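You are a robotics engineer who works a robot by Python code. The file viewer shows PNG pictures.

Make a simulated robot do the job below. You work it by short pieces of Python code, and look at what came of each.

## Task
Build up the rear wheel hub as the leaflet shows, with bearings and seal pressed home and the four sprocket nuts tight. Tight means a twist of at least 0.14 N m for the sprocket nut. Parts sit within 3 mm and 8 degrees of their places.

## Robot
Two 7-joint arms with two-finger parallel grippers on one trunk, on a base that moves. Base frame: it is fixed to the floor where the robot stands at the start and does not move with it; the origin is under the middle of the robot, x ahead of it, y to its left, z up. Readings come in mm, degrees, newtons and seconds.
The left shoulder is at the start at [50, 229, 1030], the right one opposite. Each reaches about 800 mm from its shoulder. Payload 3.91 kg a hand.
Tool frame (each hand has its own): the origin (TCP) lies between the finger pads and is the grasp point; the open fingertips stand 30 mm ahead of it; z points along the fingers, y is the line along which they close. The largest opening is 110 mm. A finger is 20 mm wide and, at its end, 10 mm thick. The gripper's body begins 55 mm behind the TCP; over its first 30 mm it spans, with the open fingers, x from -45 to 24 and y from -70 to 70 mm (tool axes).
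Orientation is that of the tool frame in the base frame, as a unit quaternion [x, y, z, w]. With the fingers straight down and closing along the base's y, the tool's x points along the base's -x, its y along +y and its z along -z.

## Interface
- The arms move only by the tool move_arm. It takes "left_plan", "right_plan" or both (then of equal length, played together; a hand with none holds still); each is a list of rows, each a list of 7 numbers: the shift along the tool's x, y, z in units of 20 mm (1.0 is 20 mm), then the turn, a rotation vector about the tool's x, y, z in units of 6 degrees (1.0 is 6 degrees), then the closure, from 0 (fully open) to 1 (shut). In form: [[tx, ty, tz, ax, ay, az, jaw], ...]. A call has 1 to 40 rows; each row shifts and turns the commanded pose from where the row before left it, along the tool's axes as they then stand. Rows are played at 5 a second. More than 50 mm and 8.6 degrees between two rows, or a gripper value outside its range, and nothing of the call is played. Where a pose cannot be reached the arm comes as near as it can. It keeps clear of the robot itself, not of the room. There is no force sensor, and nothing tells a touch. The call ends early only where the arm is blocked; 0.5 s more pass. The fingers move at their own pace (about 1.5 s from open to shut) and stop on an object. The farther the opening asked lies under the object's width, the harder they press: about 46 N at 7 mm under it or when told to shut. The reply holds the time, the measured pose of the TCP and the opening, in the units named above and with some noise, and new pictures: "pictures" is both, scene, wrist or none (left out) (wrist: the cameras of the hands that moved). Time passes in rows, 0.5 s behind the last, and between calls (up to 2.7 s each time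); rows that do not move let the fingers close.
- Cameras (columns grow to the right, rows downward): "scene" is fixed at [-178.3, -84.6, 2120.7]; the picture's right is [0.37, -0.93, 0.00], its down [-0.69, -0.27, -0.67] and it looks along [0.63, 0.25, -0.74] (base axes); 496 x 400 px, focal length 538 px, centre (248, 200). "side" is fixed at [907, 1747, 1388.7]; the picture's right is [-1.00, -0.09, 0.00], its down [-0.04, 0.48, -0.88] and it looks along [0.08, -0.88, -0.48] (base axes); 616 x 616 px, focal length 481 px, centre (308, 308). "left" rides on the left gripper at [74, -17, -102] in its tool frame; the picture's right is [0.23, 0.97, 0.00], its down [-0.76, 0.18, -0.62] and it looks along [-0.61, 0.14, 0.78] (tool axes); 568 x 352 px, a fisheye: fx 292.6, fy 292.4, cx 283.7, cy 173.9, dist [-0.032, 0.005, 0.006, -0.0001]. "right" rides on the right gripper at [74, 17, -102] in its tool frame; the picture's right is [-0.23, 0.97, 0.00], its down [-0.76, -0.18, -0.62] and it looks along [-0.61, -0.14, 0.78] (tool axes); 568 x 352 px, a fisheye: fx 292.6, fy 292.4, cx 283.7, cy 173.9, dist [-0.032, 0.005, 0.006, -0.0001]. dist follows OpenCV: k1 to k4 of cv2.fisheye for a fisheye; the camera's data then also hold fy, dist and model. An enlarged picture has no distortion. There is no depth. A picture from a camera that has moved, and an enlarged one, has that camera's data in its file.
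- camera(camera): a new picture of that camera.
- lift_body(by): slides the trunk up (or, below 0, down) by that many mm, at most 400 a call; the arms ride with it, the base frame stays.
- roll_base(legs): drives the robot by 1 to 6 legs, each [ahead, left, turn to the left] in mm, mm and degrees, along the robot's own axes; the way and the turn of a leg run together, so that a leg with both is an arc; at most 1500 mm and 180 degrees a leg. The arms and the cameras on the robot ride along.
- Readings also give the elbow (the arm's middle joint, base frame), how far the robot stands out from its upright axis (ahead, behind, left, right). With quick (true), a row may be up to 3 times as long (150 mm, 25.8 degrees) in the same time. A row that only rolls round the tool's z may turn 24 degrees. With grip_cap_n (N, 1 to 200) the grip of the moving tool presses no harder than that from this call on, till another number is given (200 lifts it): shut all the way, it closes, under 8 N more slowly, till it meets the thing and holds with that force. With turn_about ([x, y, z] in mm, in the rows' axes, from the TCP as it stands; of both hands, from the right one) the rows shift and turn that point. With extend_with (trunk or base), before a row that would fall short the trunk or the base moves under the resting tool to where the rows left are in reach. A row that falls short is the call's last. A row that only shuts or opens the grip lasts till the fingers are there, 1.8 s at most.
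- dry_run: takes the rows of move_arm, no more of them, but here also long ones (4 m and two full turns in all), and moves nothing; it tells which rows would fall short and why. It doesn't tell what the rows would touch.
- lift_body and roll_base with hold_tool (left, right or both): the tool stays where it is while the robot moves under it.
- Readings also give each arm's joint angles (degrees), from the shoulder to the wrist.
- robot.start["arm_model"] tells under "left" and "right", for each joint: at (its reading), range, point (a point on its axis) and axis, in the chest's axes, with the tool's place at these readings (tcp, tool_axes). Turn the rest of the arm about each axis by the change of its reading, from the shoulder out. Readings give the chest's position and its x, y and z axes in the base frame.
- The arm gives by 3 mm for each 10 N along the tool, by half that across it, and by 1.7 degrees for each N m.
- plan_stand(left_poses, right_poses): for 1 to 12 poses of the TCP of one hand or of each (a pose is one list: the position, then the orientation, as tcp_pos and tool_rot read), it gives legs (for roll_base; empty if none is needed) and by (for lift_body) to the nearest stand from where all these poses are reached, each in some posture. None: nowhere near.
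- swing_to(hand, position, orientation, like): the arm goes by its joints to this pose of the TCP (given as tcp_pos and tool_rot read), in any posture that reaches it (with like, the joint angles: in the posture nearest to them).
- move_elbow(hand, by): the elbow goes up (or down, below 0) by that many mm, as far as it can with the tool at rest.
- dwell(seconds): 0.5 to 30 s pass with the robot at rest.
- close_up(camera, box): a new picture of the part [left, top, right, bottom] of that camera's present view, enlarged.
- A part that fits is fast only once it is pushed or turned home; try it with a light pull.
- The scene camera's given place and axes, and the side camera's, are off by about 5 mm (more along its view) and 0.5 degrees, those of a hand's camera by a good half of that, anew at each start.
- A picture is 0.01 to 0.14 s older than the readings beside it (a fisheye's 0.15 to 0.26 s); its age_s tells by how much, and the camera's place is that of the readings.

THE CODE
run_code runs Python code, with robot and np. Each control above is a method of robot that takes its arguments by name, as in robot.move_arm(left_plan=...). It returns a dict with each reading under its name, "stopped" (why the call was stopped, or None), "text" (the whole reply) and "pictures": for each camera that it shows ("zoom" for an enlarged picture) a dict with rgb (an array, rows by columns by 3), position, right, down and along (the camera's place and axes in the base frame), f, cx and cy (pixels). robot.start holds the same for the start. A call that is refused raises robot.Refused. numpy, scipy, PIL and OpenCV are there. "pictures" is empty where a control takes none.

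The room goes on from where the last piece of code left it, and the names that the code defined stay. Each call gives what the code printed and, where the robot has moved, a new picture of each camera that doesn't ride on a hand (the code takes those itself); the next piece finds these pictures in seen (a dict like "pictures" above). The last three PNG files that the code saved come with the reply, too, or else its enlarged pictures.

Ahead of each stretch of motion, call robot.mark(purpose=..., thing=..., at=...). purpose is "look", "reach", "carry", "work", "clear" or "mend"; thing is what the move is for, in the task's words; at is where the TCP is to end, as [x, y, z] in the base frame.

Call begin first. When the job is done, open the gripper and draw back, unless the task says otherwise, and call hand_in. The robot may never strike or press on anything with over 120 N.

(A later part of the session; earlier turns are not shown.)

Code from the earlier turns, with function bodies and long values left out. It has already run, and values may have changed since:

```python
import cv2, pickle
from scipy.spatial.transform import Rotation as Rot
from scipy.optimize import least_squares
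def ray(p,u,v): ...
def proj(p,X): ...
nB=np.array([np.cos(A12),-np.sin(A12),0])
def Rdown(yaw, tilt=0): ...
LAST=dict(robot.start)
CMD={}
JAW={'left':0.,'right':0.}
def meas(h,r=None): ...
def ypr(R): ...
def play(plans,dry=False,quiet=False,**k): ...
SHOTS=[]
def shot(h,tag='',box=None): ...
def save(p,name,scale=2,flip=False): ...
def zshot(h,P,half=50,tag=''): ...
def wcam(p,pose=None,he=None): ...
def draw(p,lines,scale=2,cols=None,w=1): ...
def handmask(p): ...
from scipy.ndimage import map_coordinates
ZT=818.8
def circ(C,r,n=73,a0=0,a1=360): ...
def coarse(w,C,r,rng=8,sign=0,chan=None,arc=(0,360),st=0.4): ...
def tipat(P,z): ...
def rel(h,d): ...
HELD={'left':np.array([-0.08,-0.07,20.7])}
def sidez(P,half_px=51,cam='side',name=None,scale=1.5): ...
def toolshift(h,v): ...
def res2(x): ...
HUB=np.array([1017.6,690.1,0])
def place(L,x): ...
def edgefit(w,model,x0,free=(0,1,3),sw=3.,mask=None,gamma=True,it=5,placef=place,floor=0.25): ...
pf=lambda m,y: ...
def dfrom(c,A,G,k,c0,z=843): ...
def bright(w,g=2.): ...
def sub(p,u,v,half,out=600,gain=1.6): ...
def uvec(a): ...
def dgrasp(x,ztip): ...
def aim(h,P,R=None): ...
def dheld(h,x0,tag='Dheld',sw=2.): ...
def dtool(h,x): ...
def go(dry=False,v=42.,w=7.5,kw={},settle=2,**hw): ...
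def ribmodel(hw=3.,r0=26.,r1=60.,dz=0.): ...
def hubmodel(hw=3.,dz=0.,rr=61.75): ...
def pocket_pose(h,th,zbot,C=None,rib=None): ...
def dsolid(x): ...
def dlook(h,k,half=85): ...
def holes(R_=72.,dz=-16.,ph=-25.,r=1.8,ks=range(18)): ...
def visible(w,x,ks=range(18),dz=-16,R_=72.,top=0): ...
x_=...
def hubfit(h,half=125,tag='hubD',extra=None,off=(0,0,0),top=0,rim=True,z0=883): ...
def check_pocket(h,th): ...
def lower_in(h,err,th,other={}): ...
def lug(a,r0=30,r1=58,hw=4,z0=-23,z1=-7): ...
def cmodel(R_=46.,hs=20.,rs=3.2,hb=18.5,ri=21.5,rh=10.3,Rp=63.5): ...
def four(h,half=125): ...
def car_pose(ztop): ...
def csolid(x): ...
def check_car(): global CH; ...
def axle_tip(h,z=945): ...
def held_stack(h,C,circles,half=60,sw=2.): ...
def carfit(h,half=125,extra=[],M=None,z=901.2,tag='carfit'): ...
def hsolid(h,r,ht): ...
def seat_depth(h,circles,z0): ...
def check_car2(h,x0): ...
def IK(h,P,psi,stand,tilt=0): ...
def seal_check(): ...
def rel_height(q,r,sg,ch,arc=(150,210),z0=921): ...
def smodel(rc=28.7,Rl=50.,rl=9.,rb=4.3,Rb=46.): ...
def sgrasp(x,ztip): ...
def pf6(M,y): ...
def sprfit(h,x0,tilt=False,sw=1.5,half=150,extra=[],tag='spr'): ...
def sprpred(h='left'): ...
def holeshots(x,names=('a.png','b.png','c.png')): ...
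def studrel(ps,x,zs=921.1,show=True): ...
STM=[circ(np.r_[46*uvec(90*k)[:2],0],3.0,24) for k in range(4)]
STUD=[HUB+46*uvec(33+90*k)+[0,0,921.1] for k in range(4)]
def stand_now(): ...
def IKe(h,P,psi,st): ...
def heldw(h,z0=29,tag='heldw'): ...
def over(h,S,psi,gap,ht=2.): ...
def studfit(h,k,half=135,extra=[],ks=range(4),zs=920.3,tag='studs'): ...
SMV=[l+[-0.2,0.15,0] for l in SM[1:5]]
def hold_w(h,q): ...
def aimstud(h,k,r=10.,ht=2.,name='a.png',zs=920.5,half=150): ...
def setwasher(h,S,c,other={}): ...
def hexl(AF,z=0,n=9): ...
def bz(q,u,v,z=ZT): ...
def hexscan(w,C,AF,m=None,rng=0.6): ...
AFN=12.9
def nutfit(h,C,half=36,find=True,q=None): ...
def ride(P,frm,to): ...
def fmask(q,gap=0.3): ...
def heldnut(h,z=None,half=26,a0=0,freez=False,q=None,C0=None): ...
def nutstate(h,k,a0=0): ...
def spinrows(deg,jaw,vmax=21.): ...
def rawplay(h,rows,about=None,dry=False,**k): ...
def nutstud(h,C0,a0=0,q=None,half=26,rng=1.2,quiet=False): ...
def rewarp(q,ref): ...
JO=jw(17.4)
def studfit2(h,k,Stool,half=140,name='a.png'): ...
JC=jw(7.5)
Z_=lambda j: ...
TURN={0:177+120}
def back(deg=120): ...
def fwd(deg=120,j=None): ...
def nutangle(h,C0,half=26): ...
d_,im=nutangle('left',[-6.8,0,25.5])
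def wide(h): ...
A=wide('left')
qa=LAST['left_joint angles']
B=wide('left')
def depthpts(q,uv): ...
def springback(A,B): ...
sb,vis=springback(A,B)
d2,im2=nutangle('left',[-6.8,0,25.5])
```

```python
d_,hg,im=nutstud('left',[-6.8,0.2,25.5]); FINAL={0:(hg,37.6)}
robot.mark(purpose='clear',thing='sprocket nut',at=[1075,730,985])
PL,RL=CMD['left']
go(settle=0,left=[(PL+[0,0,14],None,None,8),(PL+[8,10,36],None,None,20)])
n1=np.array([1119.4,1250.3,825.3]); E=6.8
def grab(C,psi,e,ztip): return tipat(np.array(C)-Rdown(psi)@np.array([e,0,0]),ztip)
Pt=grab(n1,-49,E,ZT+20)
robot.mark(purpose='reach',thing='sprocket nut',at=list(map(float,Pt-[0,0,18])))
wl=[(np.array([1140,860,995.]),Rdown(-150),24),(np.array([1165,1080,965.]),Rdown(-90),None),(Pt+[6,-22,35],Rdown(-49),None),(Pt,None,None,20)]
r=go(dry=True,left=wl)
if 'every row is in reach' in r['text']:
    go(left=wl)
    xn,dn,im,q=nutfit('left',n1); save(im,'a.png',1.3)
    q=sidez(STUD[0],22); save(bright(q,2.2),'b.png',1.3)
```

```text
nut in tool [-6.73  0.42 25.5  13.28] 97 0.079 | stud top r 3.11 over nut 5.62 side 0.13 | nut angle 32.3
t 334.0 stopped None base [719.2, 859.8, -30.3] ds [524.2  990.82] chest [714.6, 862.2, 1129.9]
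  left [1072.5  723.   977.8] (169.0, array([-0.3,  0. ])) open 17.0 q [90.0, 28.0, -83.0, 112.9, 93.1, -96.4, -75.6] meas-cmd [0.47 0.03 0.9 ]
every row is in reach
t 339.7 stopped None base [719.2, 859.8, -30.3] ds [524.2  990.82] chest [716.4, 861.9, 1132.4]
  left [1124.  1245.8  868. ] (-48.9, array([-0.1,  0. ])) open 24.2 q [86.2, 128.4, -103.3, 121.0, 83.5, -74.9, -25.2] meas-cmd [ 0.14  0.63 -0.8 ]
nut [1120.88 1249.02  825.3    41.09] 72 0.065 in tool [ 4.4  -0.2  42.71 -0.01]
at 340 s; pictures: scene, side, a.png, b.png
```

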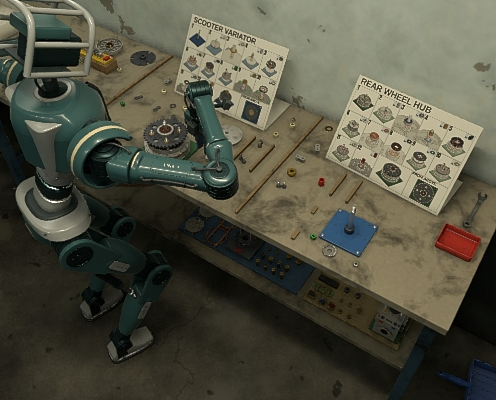

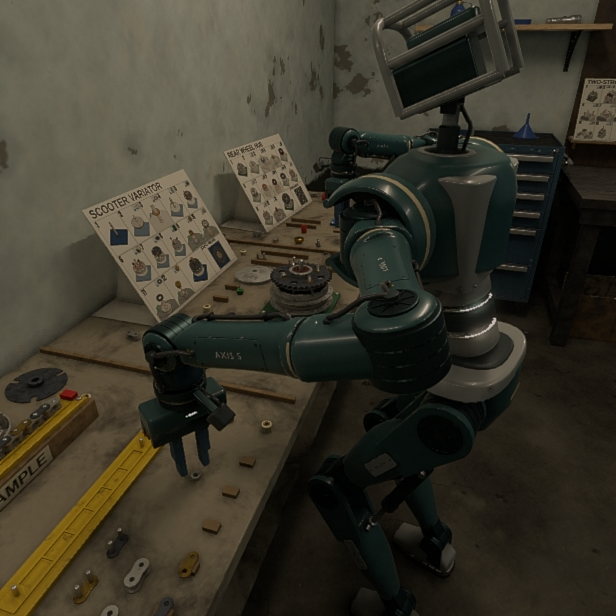

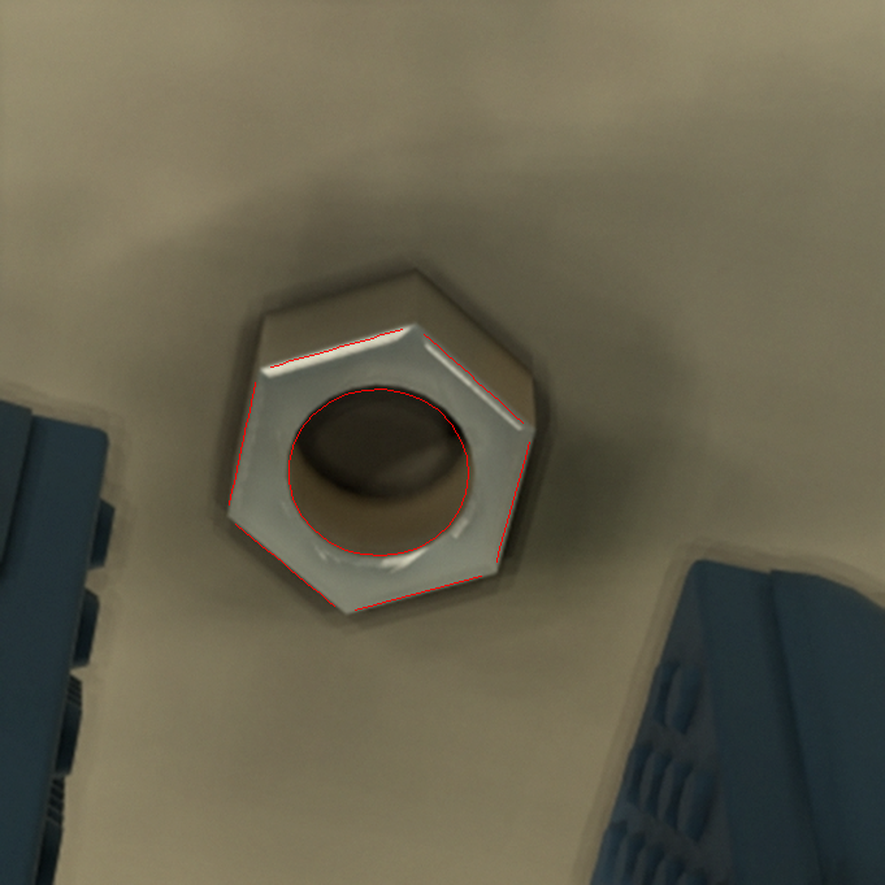

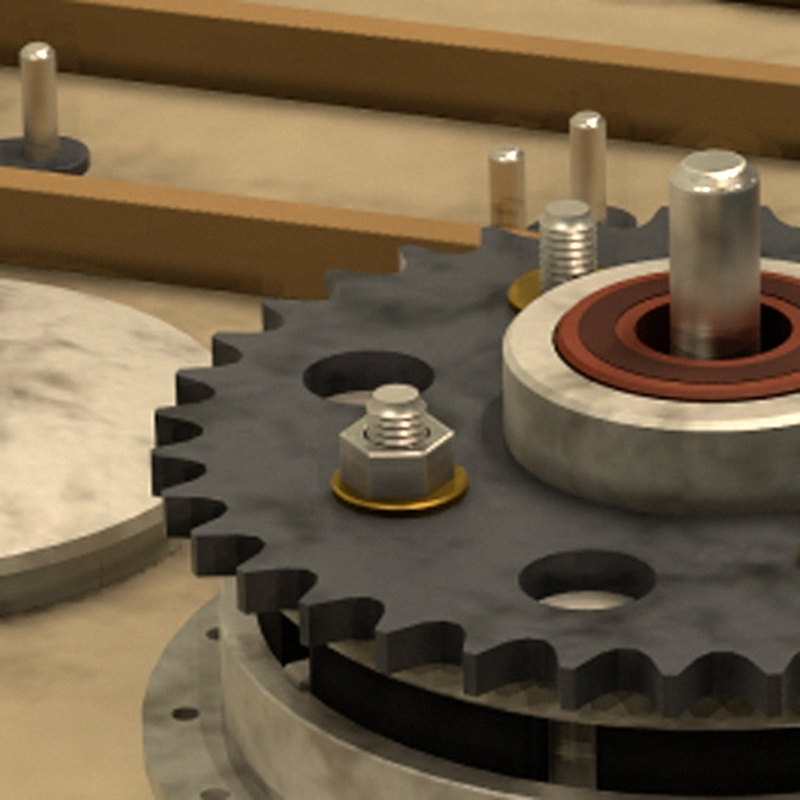

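```python
x_,n_,e_=edgefit(wcam(q),hexl(13.0,n=14)+[circ([0,0,0],4.31,40)],xn,free=(0,1,2,3),sw=0.3,floor=0.1); dn2=dtool('left',x_); print(dn2,n_,e_)
PL=rel('left',toolshift('left',[4.6-6.6,-0.2])); RL=CMD['left'][1]
go(settle=1,left=[(PL+[0,0,-12],None,None,9),(PL+[0,0,-16.5],None,None,4)])
xn,dn,im,q=nutfit('left',xn[:3],find=False)
q=sidez(xn[:3],14); save(bright(q,2.2),'b.png',1.3); save(im,'a.png',1.2)
```

```text
Traceback (most recent call last):
  File "code156", line 1, in <module>
    x_,n_,e_=edgefit(wcam(q),hexl(13.0,n=14)+[circ([0,0,0],4.31,40)],xn,free=(0,1,2,3),sw=0.3,floor=0.1); dn2=dtool('left',x_); print(dn2,n_,e_)
                     ~~~~^^^
  File "code17", line 16, in wcam
    P,R=pose or p.get('pose') or p['tcp']; q=tcam(p,he)
                                 ~^^^^^^^
KeyError: 'tcp'
at 340 s; pictures: none, as the robot has not moved
```

```python
q=[s for s in SHOTS if s['tag']=='nut'][-1]
x_,n_,e_=edgefit(wcam(q),hexl(13.0,n=14)+[circ([0,0,0],4.31,40)],xn,free=(0,1,2,3),sw=0.3,floor=0.1); dn2=dtool('left',x_); print(dn2,n_,e_)
PL=rel('left',toolshift('left',[4.6-6.6,-0.2])); RL=CMD['left'][1]
go(settle=1,left=[(PL+[0,0,-12],None,None,9),(PL+[0,0,-16.3],None,None,4)])
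xn,dn,im,q=nutfit('left',xn[:3],find=False)
x_,n_,e_=edgefit(wcam(q),hexl(13.0,n=14)+[circ([0,0,0],4.31,40)],xn,free=(0,1,2,3),sw=0.3,floor=0.1); dn2=dtool('left',x_); print(dn2,n_,e_)
qs=sidez(xn[:3],14); save(bright(qs,2.2),'b.png',1.3); save(im,'a.png',1.2)
```

```text
[ 4.79 -0.21 42.02 90.17] 110 0.012
t 340.6 stopped None base [719.2, 859.8, -30.3] ds [524.2  990.82] chest [716.4, 862.0, 1132.4]
  left [1123.9 1243.6  851.4] (-48.9, array([-0.1,  0. ])) open 24.2 q [86.0, 127.0, -106.4, 120.2, 82.0, -71.9, -24.3] meas-cmd [-1.12  0.07 -1.1 ]
nut [1120.19 1248.6   825.3    54.23] 48 0.087 in tool [ 6.16  0.51 26.11 13.13]
[  6.11   0.44  26.12 101.52] 67 0.065
at 341 s; pictures: scene, side, b.png, a.png
```

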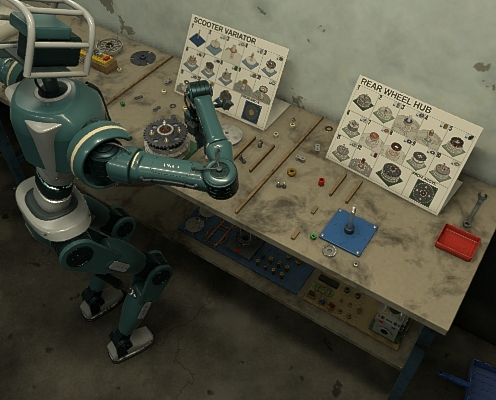

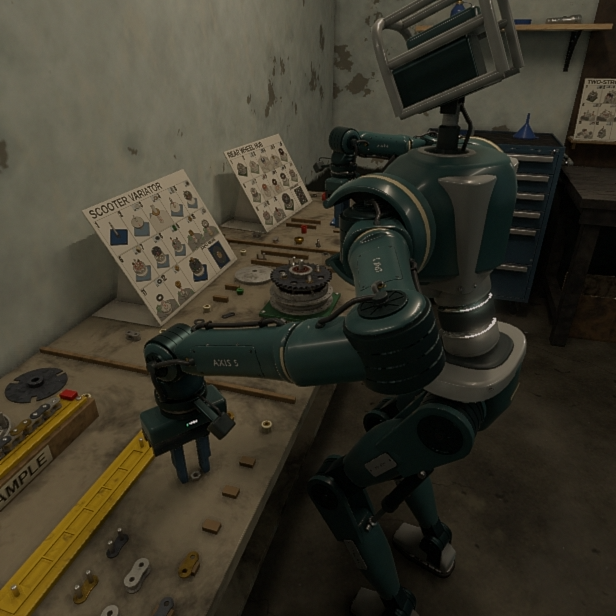

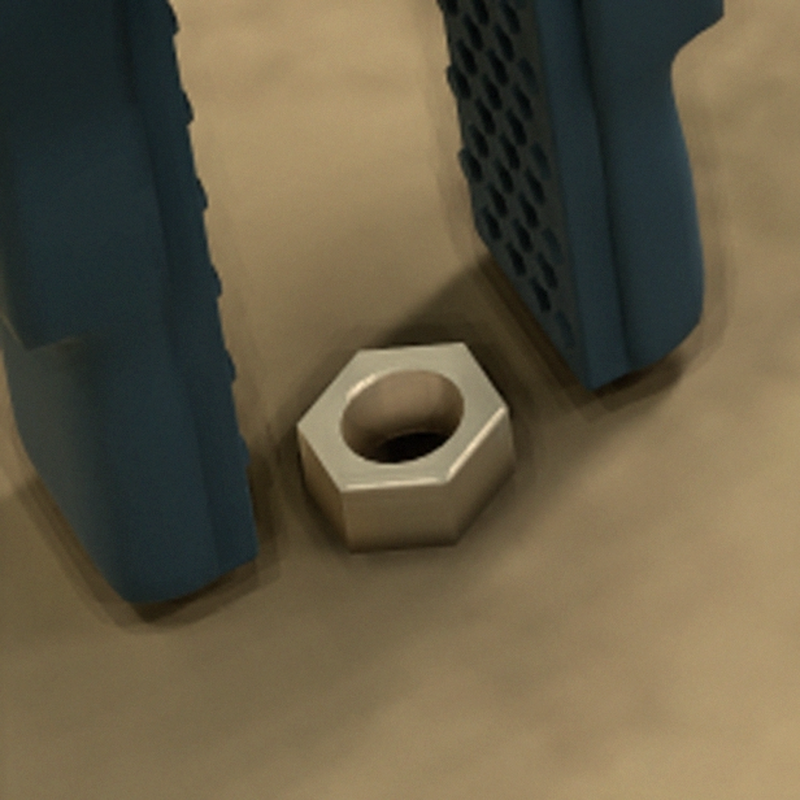

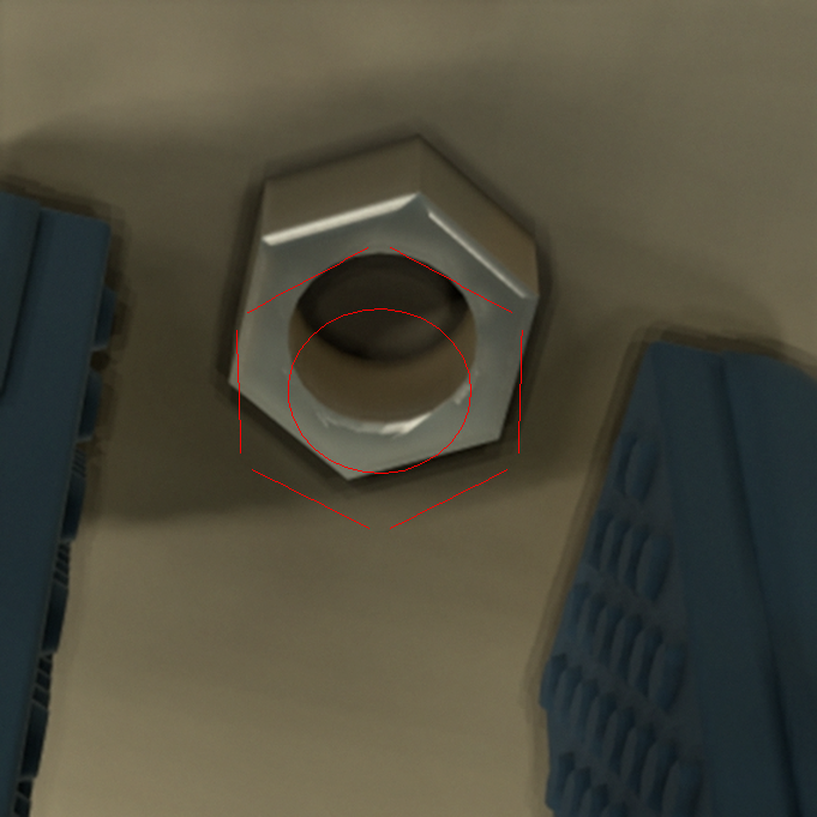

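```python
def nutfit2(h,C,half=32):
    xn,dn,im,q=nutfit(h,C,half=half,find=True)
    x_,n_,e_=edgefit(wcam(q),hexl(13.0,n=14)+[circ([0,0,0],4.31,40)],xn,free=(0,1,2,3),sw=0.3,floor=0.1,mask=fmask(q)); d=dtool(h,x_); d[3]=(d[3]-90+30)%60-30; print('free z',d,n_,e_)
    return x_,d,draw(bright(wcam(q),1.4),place(hexl(13.0)+[circ([0,0,0],4.31,40)],x_),1.2)
xn,dn,im=nutfit2('left',n1); save(im,'a.png',1.2)
```

```text
nut [1118.12 1250.25  825.3    41.07] 72 0.037 in tool [ 8.77  0.03 26.12 -0.03]
free z [ 7.79  0.23 28.05  0.12] 110 0.009
at 341 s; pictures: a.png
```

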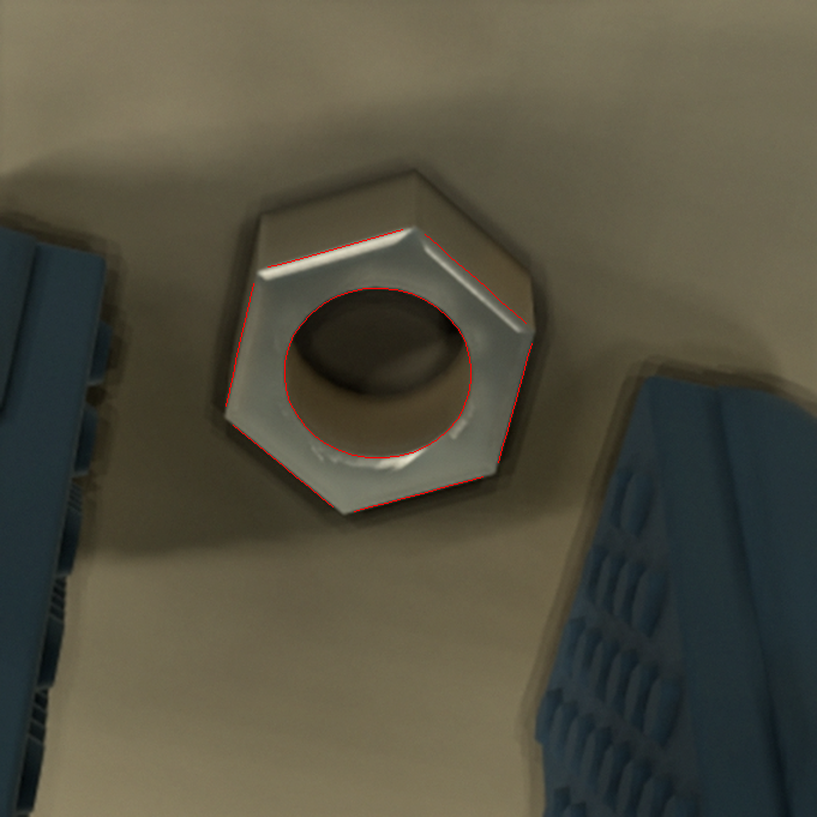

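```python
PL=rel('left',toolshift('left',[1.4,0.15])+[0,0,-1.3]); RL=CMD['left'][1]
play({'left':[(PL,RL,JAW['left'])]*2+[(PL,RL,JC)]*2})
def heldnut2(h,C0,half=26):
    P,R=meas(h); C=P+R@np.array(C0,float); q=zshot(h,C,half,'heldnut'); w=wcam(q); m=fmask(q)
    C=np.r_[coarse(w,C,4.31,3,0,None,(0,360))[:2],C[2]]
    M=hexl(13.0,n=20); M=[M[i] for i in(1,2,4,5)]+[circ([0,0,0],4.31,40)]
    x,n,e=edgefit(w,M,np.r_[C,ypr(R)[0]+90],free=(0,1,3),sw=0.6,mask=m,floor=0.1); d=dtool(h,x); d[3]=(d[3]-90+30)%60-30
    x2,n2,e2=edgefit(w,M,x,free=(0,1,2,3),sw=0.3,mask=m,floor=0.1); print('held nut',d,n,e,'| free z',dtool(h,x2)[:3],e2)
    return x,d,draw(bright(w,1.5),place(M+hexl(13.0,z=-6.5),x),1.2,cols=[(255,0,0)]*5+[(0,255,0)]*6)
assert 11<LAST['left_opening']<13.5
xh,dh,im0=heldnut2('left',[6.8,0,26.0]); HELD['left']=dh[:3].copy()
STUD=[HUB+46*uvec(32.3+90*k)+[0,0,921.1] for k in range(4)]
robot.mark(purpose='carry',thing='sprocket nut',at=list(map(float,tipat(STUD[2],911))))
Pt=over('left',STUD[2],-55,4.5,ht=6.5)
wl=[(PL+[0,0,10],None,None,7),(PL+[20,-35,70],None,None,30),(np.array([1165,1010,985.]),Rdown(-52),None),(np.array([1010,775,990.]),Rdown(-55),None),(Pt+[-2,10,14],None,None,25),(Pt,None,None,8)]
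r=go(dry=True,left=wl)
save(im0,'b.png',1.2)
```

```text
t 342.0 stopped None base [719.2, 859.8, -30.3] ds [524.2  990.82] chest [716.4, 861.9, 1132.4]
  left [1124.5 1244.6  851. ] (-48.9, array([-0.1,  0. ])) open 12.1 q [85.9, 127.1, -106.6, 120.1, 82.0, -71.6, -24.5] meas-cmd [ 0.28 -0.08 -0.2 ]
held nut [ 5.5  -0.03 26.    1.15] 70 0.037 | free z [ 6.29 -0.19 24.48] 0.008
every row is in reach
at 342 s; pictures: scene, side, b.png
```

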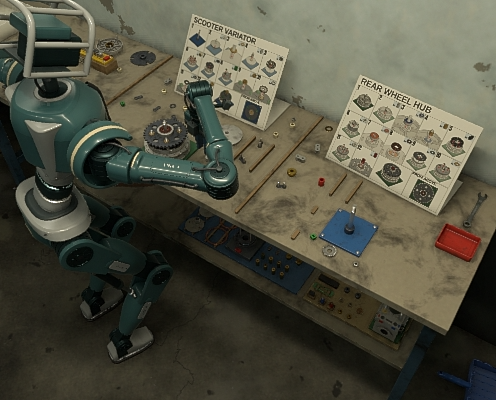

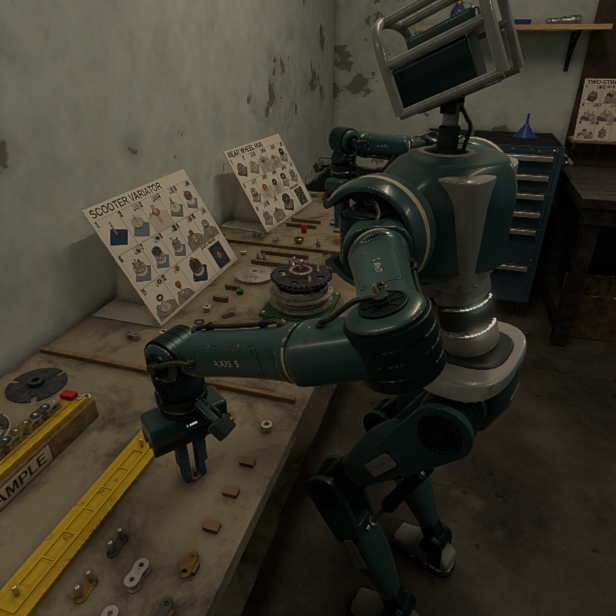

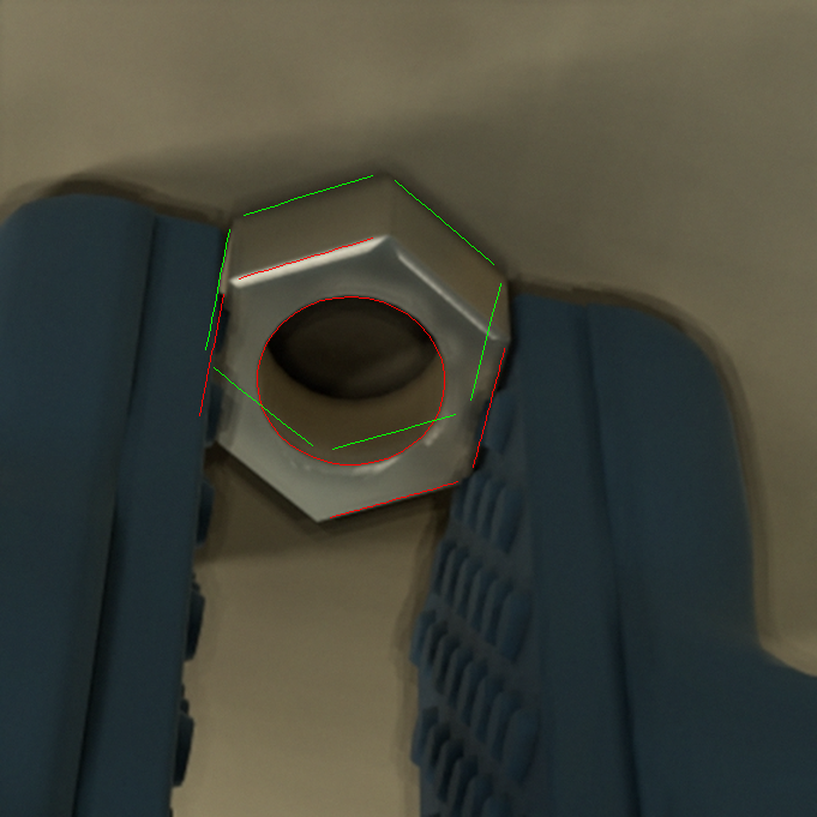

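```python
def heldnut2(h,C0,half=26,find=True):
    P,R=meas(h); C=P+R@np.array(C0,float); q=zshot(h,C,half,'heldnut'); w=wcam(q); m=fmask(q)
    if find: C=np.r_[coarse(w,C,4.31,3,0,None,(0,360))[:2],C[2]]
    M=hexl(13.0,n=20); M=[M[i] for i in(0,1,3,4)]+[circ([0,0,0],4.31,40)]
    x,n,e=edgefit(w,M,np.r_[C,ypr(R)[0]+90],free=(0,1,3),sw=0.6,mask=m,floor=0.1); d=dtool(h,x); d[3]=(d[3]-90+30)%60-30
    x2,n2,e2=edgefit(w,M,x,free=(0,1,2,3),sw=0.3,mask=m,floor=0.1); print('held nut',d,n,e,'| free z',dtool(h,x2)[:3],e2)
    return x,d,draw(bright(w,1.5),place(M+hexl(13.0,z=-6.5),x),1.2,cols=[(255,0,0)]*5+[(0,255,0)]*6)
xh,dh,im0=heldnut2('left',[5.9,0,25.2]); HELD['left']=dh[:3].copy()
Pt=over('left',STUD[2],-55,4.5,ht=6.5)
wl=[(PL+[0,0,10],None,None,7),(PL+[20,-35,70],None,None,30),(np.array([1165,1010,985.]),Rdown(-52),None),(np.array([1010,775,990.]),Rdown(-55),None),(Pt+[-2,10,14],None,None,25),(Pt,None,None,8)]
go(left=wl)
def studfit3(h,k,r=8.5,ht=6.5,half=150,name='a.png',own=False,S0=None,sw=2.5,ang=32.3):
    P,R=meas(h); S0=STUD[k] if S0 is None else S0; C0=S0-46*uvec(ang+90*k)
    p=zshot(h,(S0+C0)/2-[0,0,10],half,'studs'); w=wcam(p); m=cv2.dilate(handmask(dict(p,opening=p['opening']+5)),np.ones((3,3),np.uint8))
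    hull=lambda L,mm: cv2.fillConvexPoly(mm,cv2.convexHull(np.clip(proj(w,L),-2e4,2e4).astype(np.int32)),1)
    hull(np.vstack([circ(C0+[0,0,24],8),circ(C0,8)]),m)
    if not own: hull(hsolid(h,r,ht),m)
    mb=m.copy(); hull(np.vstack([circ(C0-[0,0,1.4],29),circ(C0-[0,0,14],29)]),mb)
    def vis(l):
        uv=proj(w,place([l],np.r_[C0,ang])[0]); ok=(uv[:,0]>3)&(uv[:,0]<m.shape[1]-4)&(uv[:,1]>3)&(uv[:,1]<m.shape[0]-4)
        return ok.mean()>0.4 and (mb[uv[ok,1].astype(int),uv[ok,0].astype(int)]==0).mean()>0.4
    M=[l for l in [STM[i] for i in range(4) if i!=k]+[l+[0,0,-14.4] for l in SMV] if vis(l)]+([STM[k]] if own else [])+[circ([0,0,0.1],r_,50) for r_ in(12.9,18.15)]
    # coarse slide, then fit
    g=cv2.GaussianBlur(np.log(p['rgb'].mean(2)+8).astype(np.float32),(0,0),1.0); gm=cv2.GaussianBlur(np.hypot(*np.gradient(g)),(0,0),1.0)*(m==0); pts=np.vstack(place(M,np.r_[C0,ang])); best=(-1,0,0)
    for dx in np.arange(-3,3.1,.3):
        for dy in np.arange(-3,3.1,.3):
            uv=proj(w,pts+[dx,dy,0]); s=np.sqrt(map_coordinates(gm,[uv[:,1],uv[:,0]],order=1)).sum()
            if s>best[0]: best=(s,dx,dy)
    x,n,e=edgefit(w,M,np.r_[C0+[best[1],best[2],0],ang],free=(0,1,2,3),sw=1.2,mask=m,floor=0.2)
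    S=x[:3]+46*uvec(x[3]+90*k); st=R.T@(S-P); print('pattern',x,n,e,'stud in tool',st)
    if name: save(draw(bright(w,1.3),place(M,x),1.6),name,1)
    return S,st,x
S,st,xp=studfit3('left',2)
xh,dh,im=heldnut2('left',HELD['left'],find=False); print('shift',S-xh[:3]); 
q=zshot('left',S,26,'chk'); save(np.hstack([im,draw(bright(wcam(q),1.5),[circ(S,3),circ(S-[0,0,12.4],9)],1.2)]),'b.png',1)
q=zshot('right',S+[0,0,3],30,'byright'); save(bright(wcam(q),1.6),'c.png',1.4)
```

```text
held nut [ 5.89 -0.14 25.2   0.92] 95 0.022 | free z [ 6.04 -0.16 24.94] 0.016
t 348.1 stopped None base [719.2, 859.8, -30.3] ds [524.2  990.82] chest [716.8, 861.2, 1129.4]
  left [983.  659.8 957.7] (-54.9, array([-0.1, -0.1])) open 12.1 q [91.3, 9.7, -87.7, 108.6, 91.9, -92.0, 74.4] meas-cmd [ 0.79 -0.97  0.4 ]
pattern [1017.86  689.01  921.28   31.48] 153 0.085 stud in tool [ 6.79 -0.53 36.41]
held nut [ 5.79 -0.06 25.2  -0.44] 95 0.021 | free z [ 5.57 -0.   25.58] 0.026
shift [ -0.97   0.53 -11.21]
at 348 s; pictures: scene, side, a.png, b.png, c.png
```

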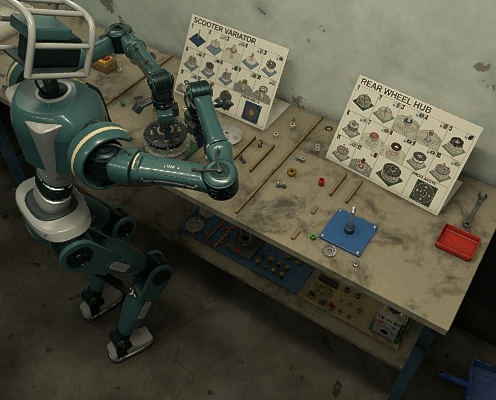

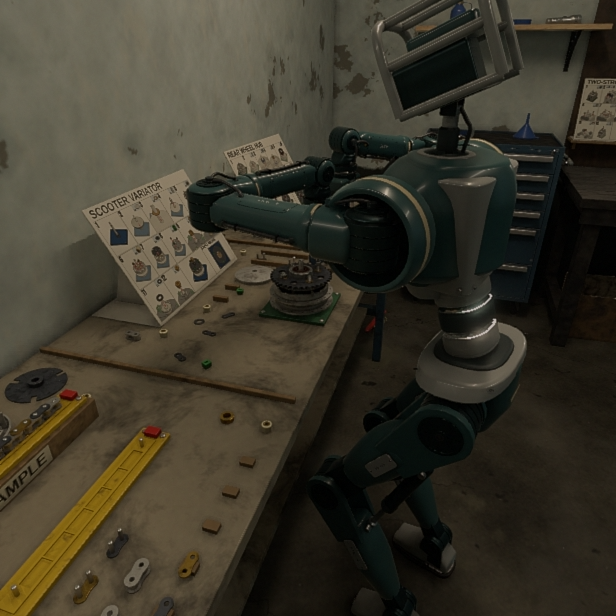

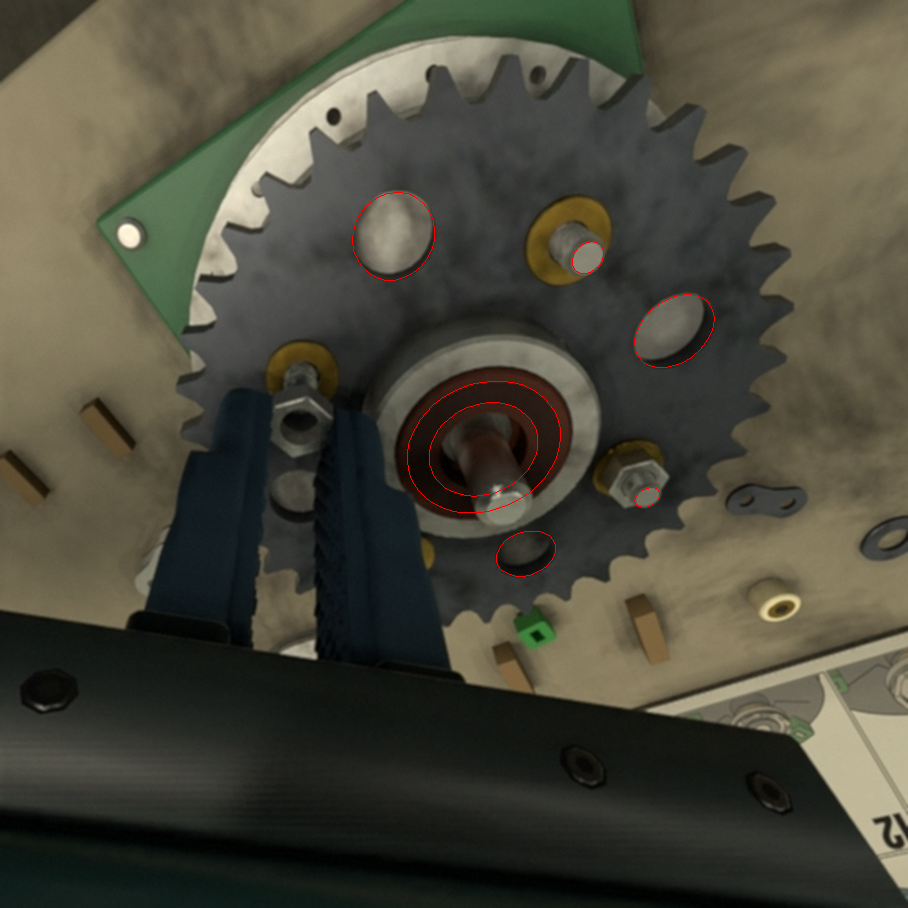

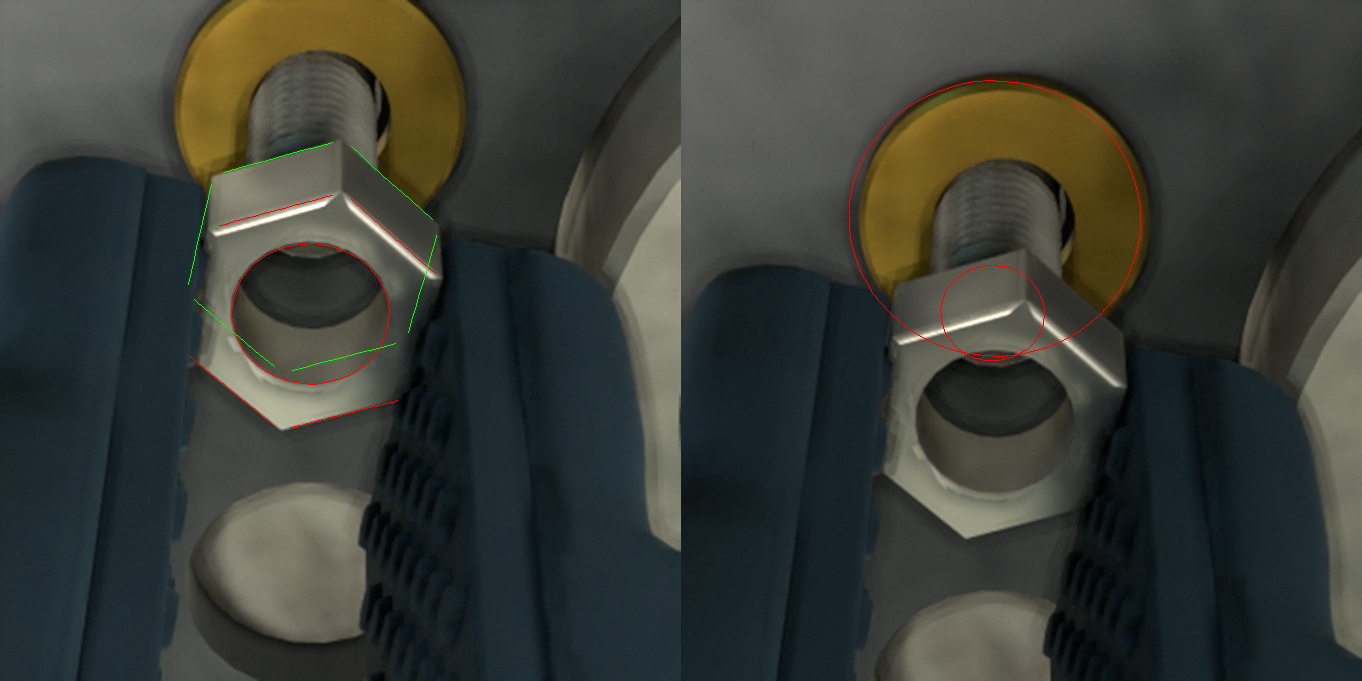

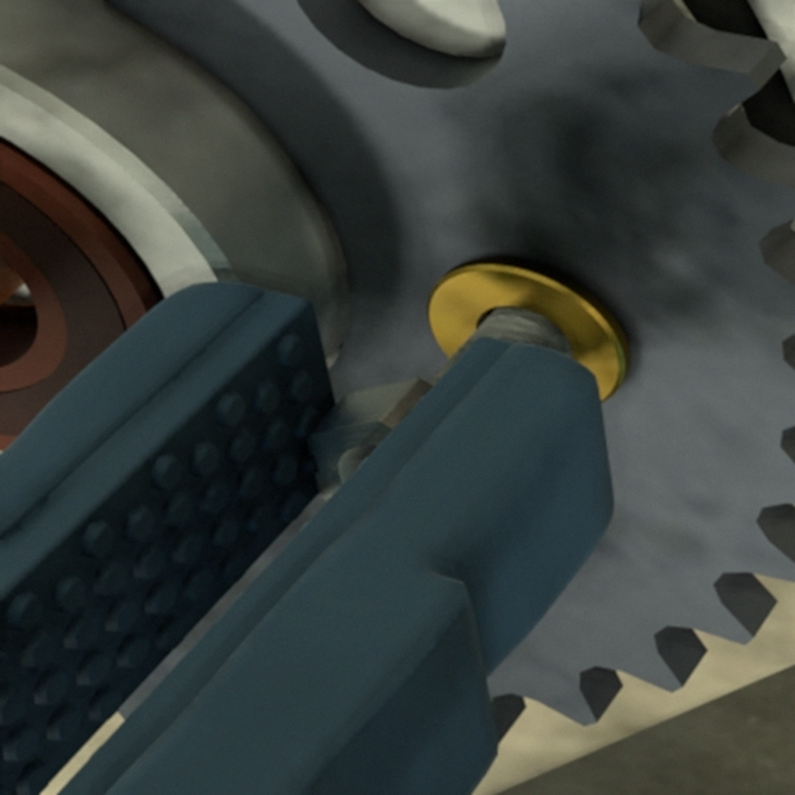

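```python
P=rel('left',toolshift('left',[0.8,-0.3]))
go(left=[(P+[0,0,-3],None,None,2.5),(P+[0,0,-14.0],None,None,3)])
d_,hg,im=nutstud('left',HELD['left'],rng=0); save(im,'b.png',1.2)
S,st,xp=studfit3('left',2,own=True,ang=31.5,S0=meas('left')[0]+meas('left')[1]@np.r_[d_[:2],24.7])
```

```text
t 349.8 stopped None base [719.2, 859.9, -30.3] ds [524.18 990.91] chest [716.6, 861.5, 1129.4]
  left [982.7 661.  945.5] (-54.9, array([ 0. , -0.2])) open 12.1 q [90.1, 9.8, -88.8, 108.8, 90.4, -91.1, 74.5] meas-cmd [ 1.19 -0.26  2.2 ]
nut in tool [ 5.71  0.06 25.2  -1.26] 59 0.031 | stud top r 2.987 over nut 0.45 side -0.12 | nut angle 33.8
pattern [1018.24  689.75  921.04   31.56] 164 0.088 stud in tool [ 6.   -0.28 24.44]
at 350 s; pictures: scene, side, b.png, a.png
```

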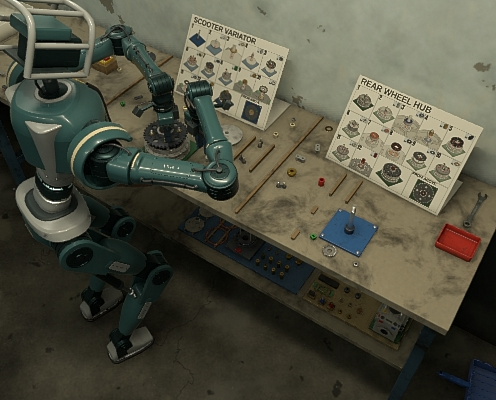

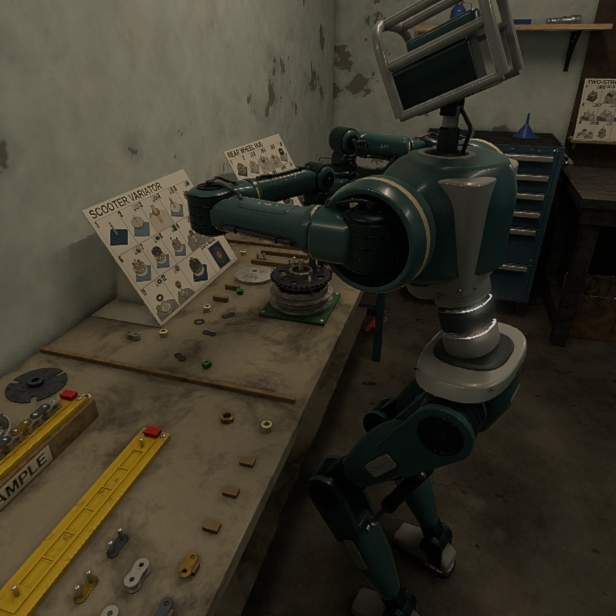

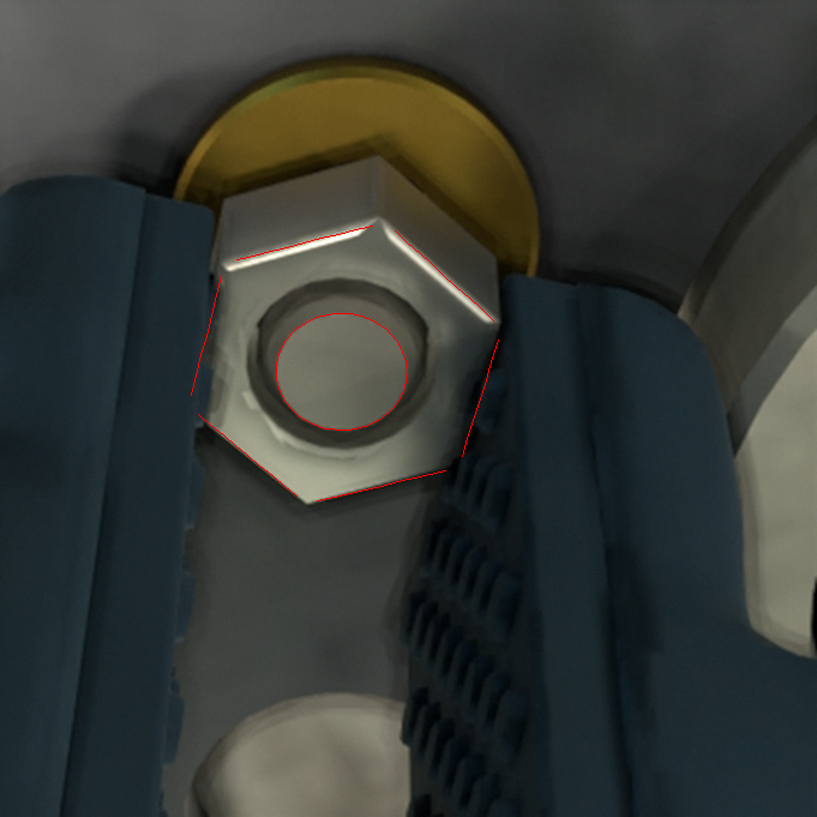

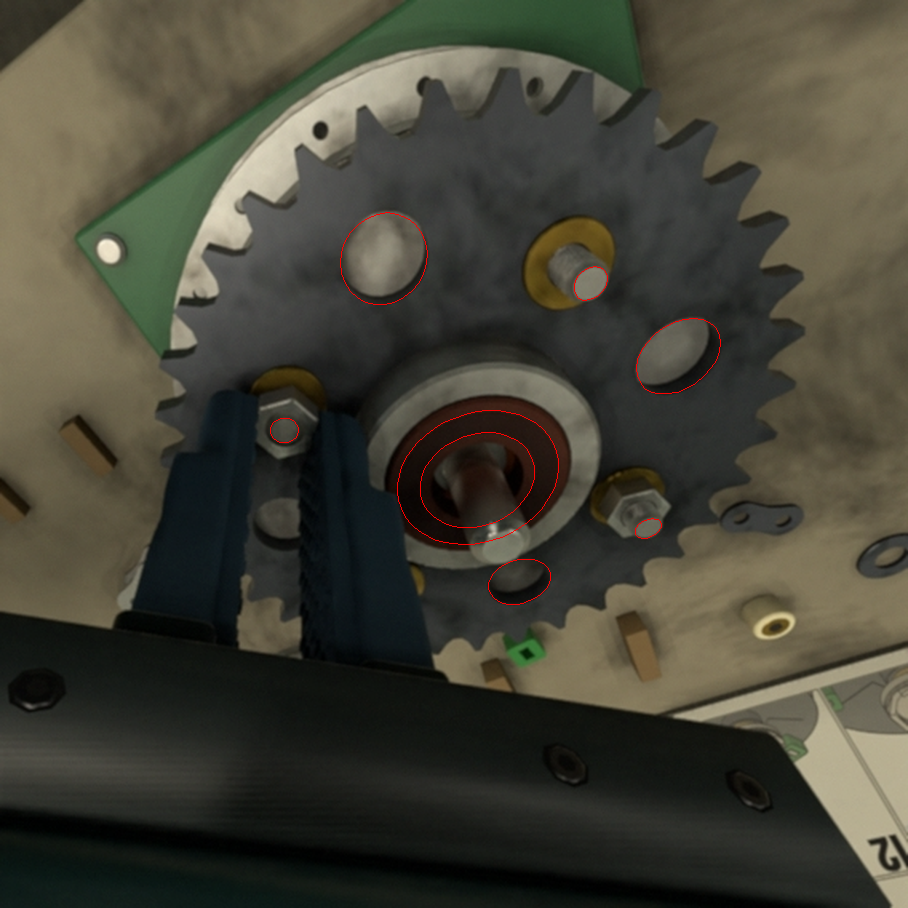

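```python
robot.mark(purpose='work',thing='sprocket nut',at=list(map(float,tipat(STUD[2],911))))
E=6.8
def rundown(h,k,e,first,dz,e0,ncalls=5):
    """first stroke with the nut as picked up, then regrips; e is the nut's place along the tool's x"""
    rawplay(h,spinrows(first,JC,23)+[Z_(JC)],about=[e0[0],e0[1],25],quick=True); TURN[k]=first
    rawplay(h,[Z_(JO),[(e0[0]-e)/20,e0[1]/20,dz/20,0,0,0,JO]]+back()[1:]+[Z_(JO)],about=[e,0,25],quick=True)
    d_,hg,im=nutstud(h,[e,0,21]); ims=[im]; print('turned',TURN[k]); return d_,hg,ims
def cycles(h,k,e,n,d_,hg,ims):
    while n>0:
        m=min(n,2); n-=m
        pre=[[0,0.7*d_[1]/20,0,0,0,0,JO]] if abs(d_[1])>0.45 else []
        rawplay(h,pre+(fwd()+back())*m+[Z_(JO)],about=[e,0,25],quick=True); TURN[k]+=120*m
        d_,hg0,im=nutstud(h,[e,0,19.9+hg+0.42*m]); ims.append(im); print('turned',TURN[k])
        bad=abs(d_[3])>8 or abs(d_[1])>1.3 or hg0-hg<0.25*m or abs(d_[0]-e)>2; hg=hg0
        if bad: print('check'); break
    return d_,hg,ims
d_,hg,ims=rundown('left',2,E,153.5,2.5,(5.8,0.))
st,xp=studfit2('left',2,[E,0,19.9]); save(np.hstack(ims),'b.png',1.1)
```

```text
t 351.8 stopped None base [719.2, 859.9, -30.3] ds [524.18 990.91] chest [715.2, 862.7, 1129.8]
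  left [973.4 669.6 944.9] (152.0, array([-0.1, -0.2])) open 12.1 q [89.3, 10.0, -88.5, 111.3, 89.7, -91.4, -76.4] meas-cmd [0.32 0.82 1.6 ]
  yaw lag 0.5
t 354.3 stopped None base [719.2, 859.8, -30.3] ds [524.2  990.82] chest [715.8, 861.0, 1128.9]
  left [979.6 659.1 941.2] (-88.4, array([0., 0.])) open 17.2 q [89.2, 9.0, -88.9, 108.5, 89.5, -91.3, 41.6] meas-cmd [ 1.24 -0.11  0.4 ]
  yaw lag 0.1
nut in tool [ 9.97 -0.07 21.   -0.21] 99 0.063 | stud top r 3.538 over nut 5.44 side -0.07 | nut angle 1.4
turned 153.5
pattern [1018.81  690.57  921.26   32.1 ] 234 0.075 stud in tool [ 7.01  0.44 19.94]
at 354 s; pictures: scene, side, a.png, b.png
```

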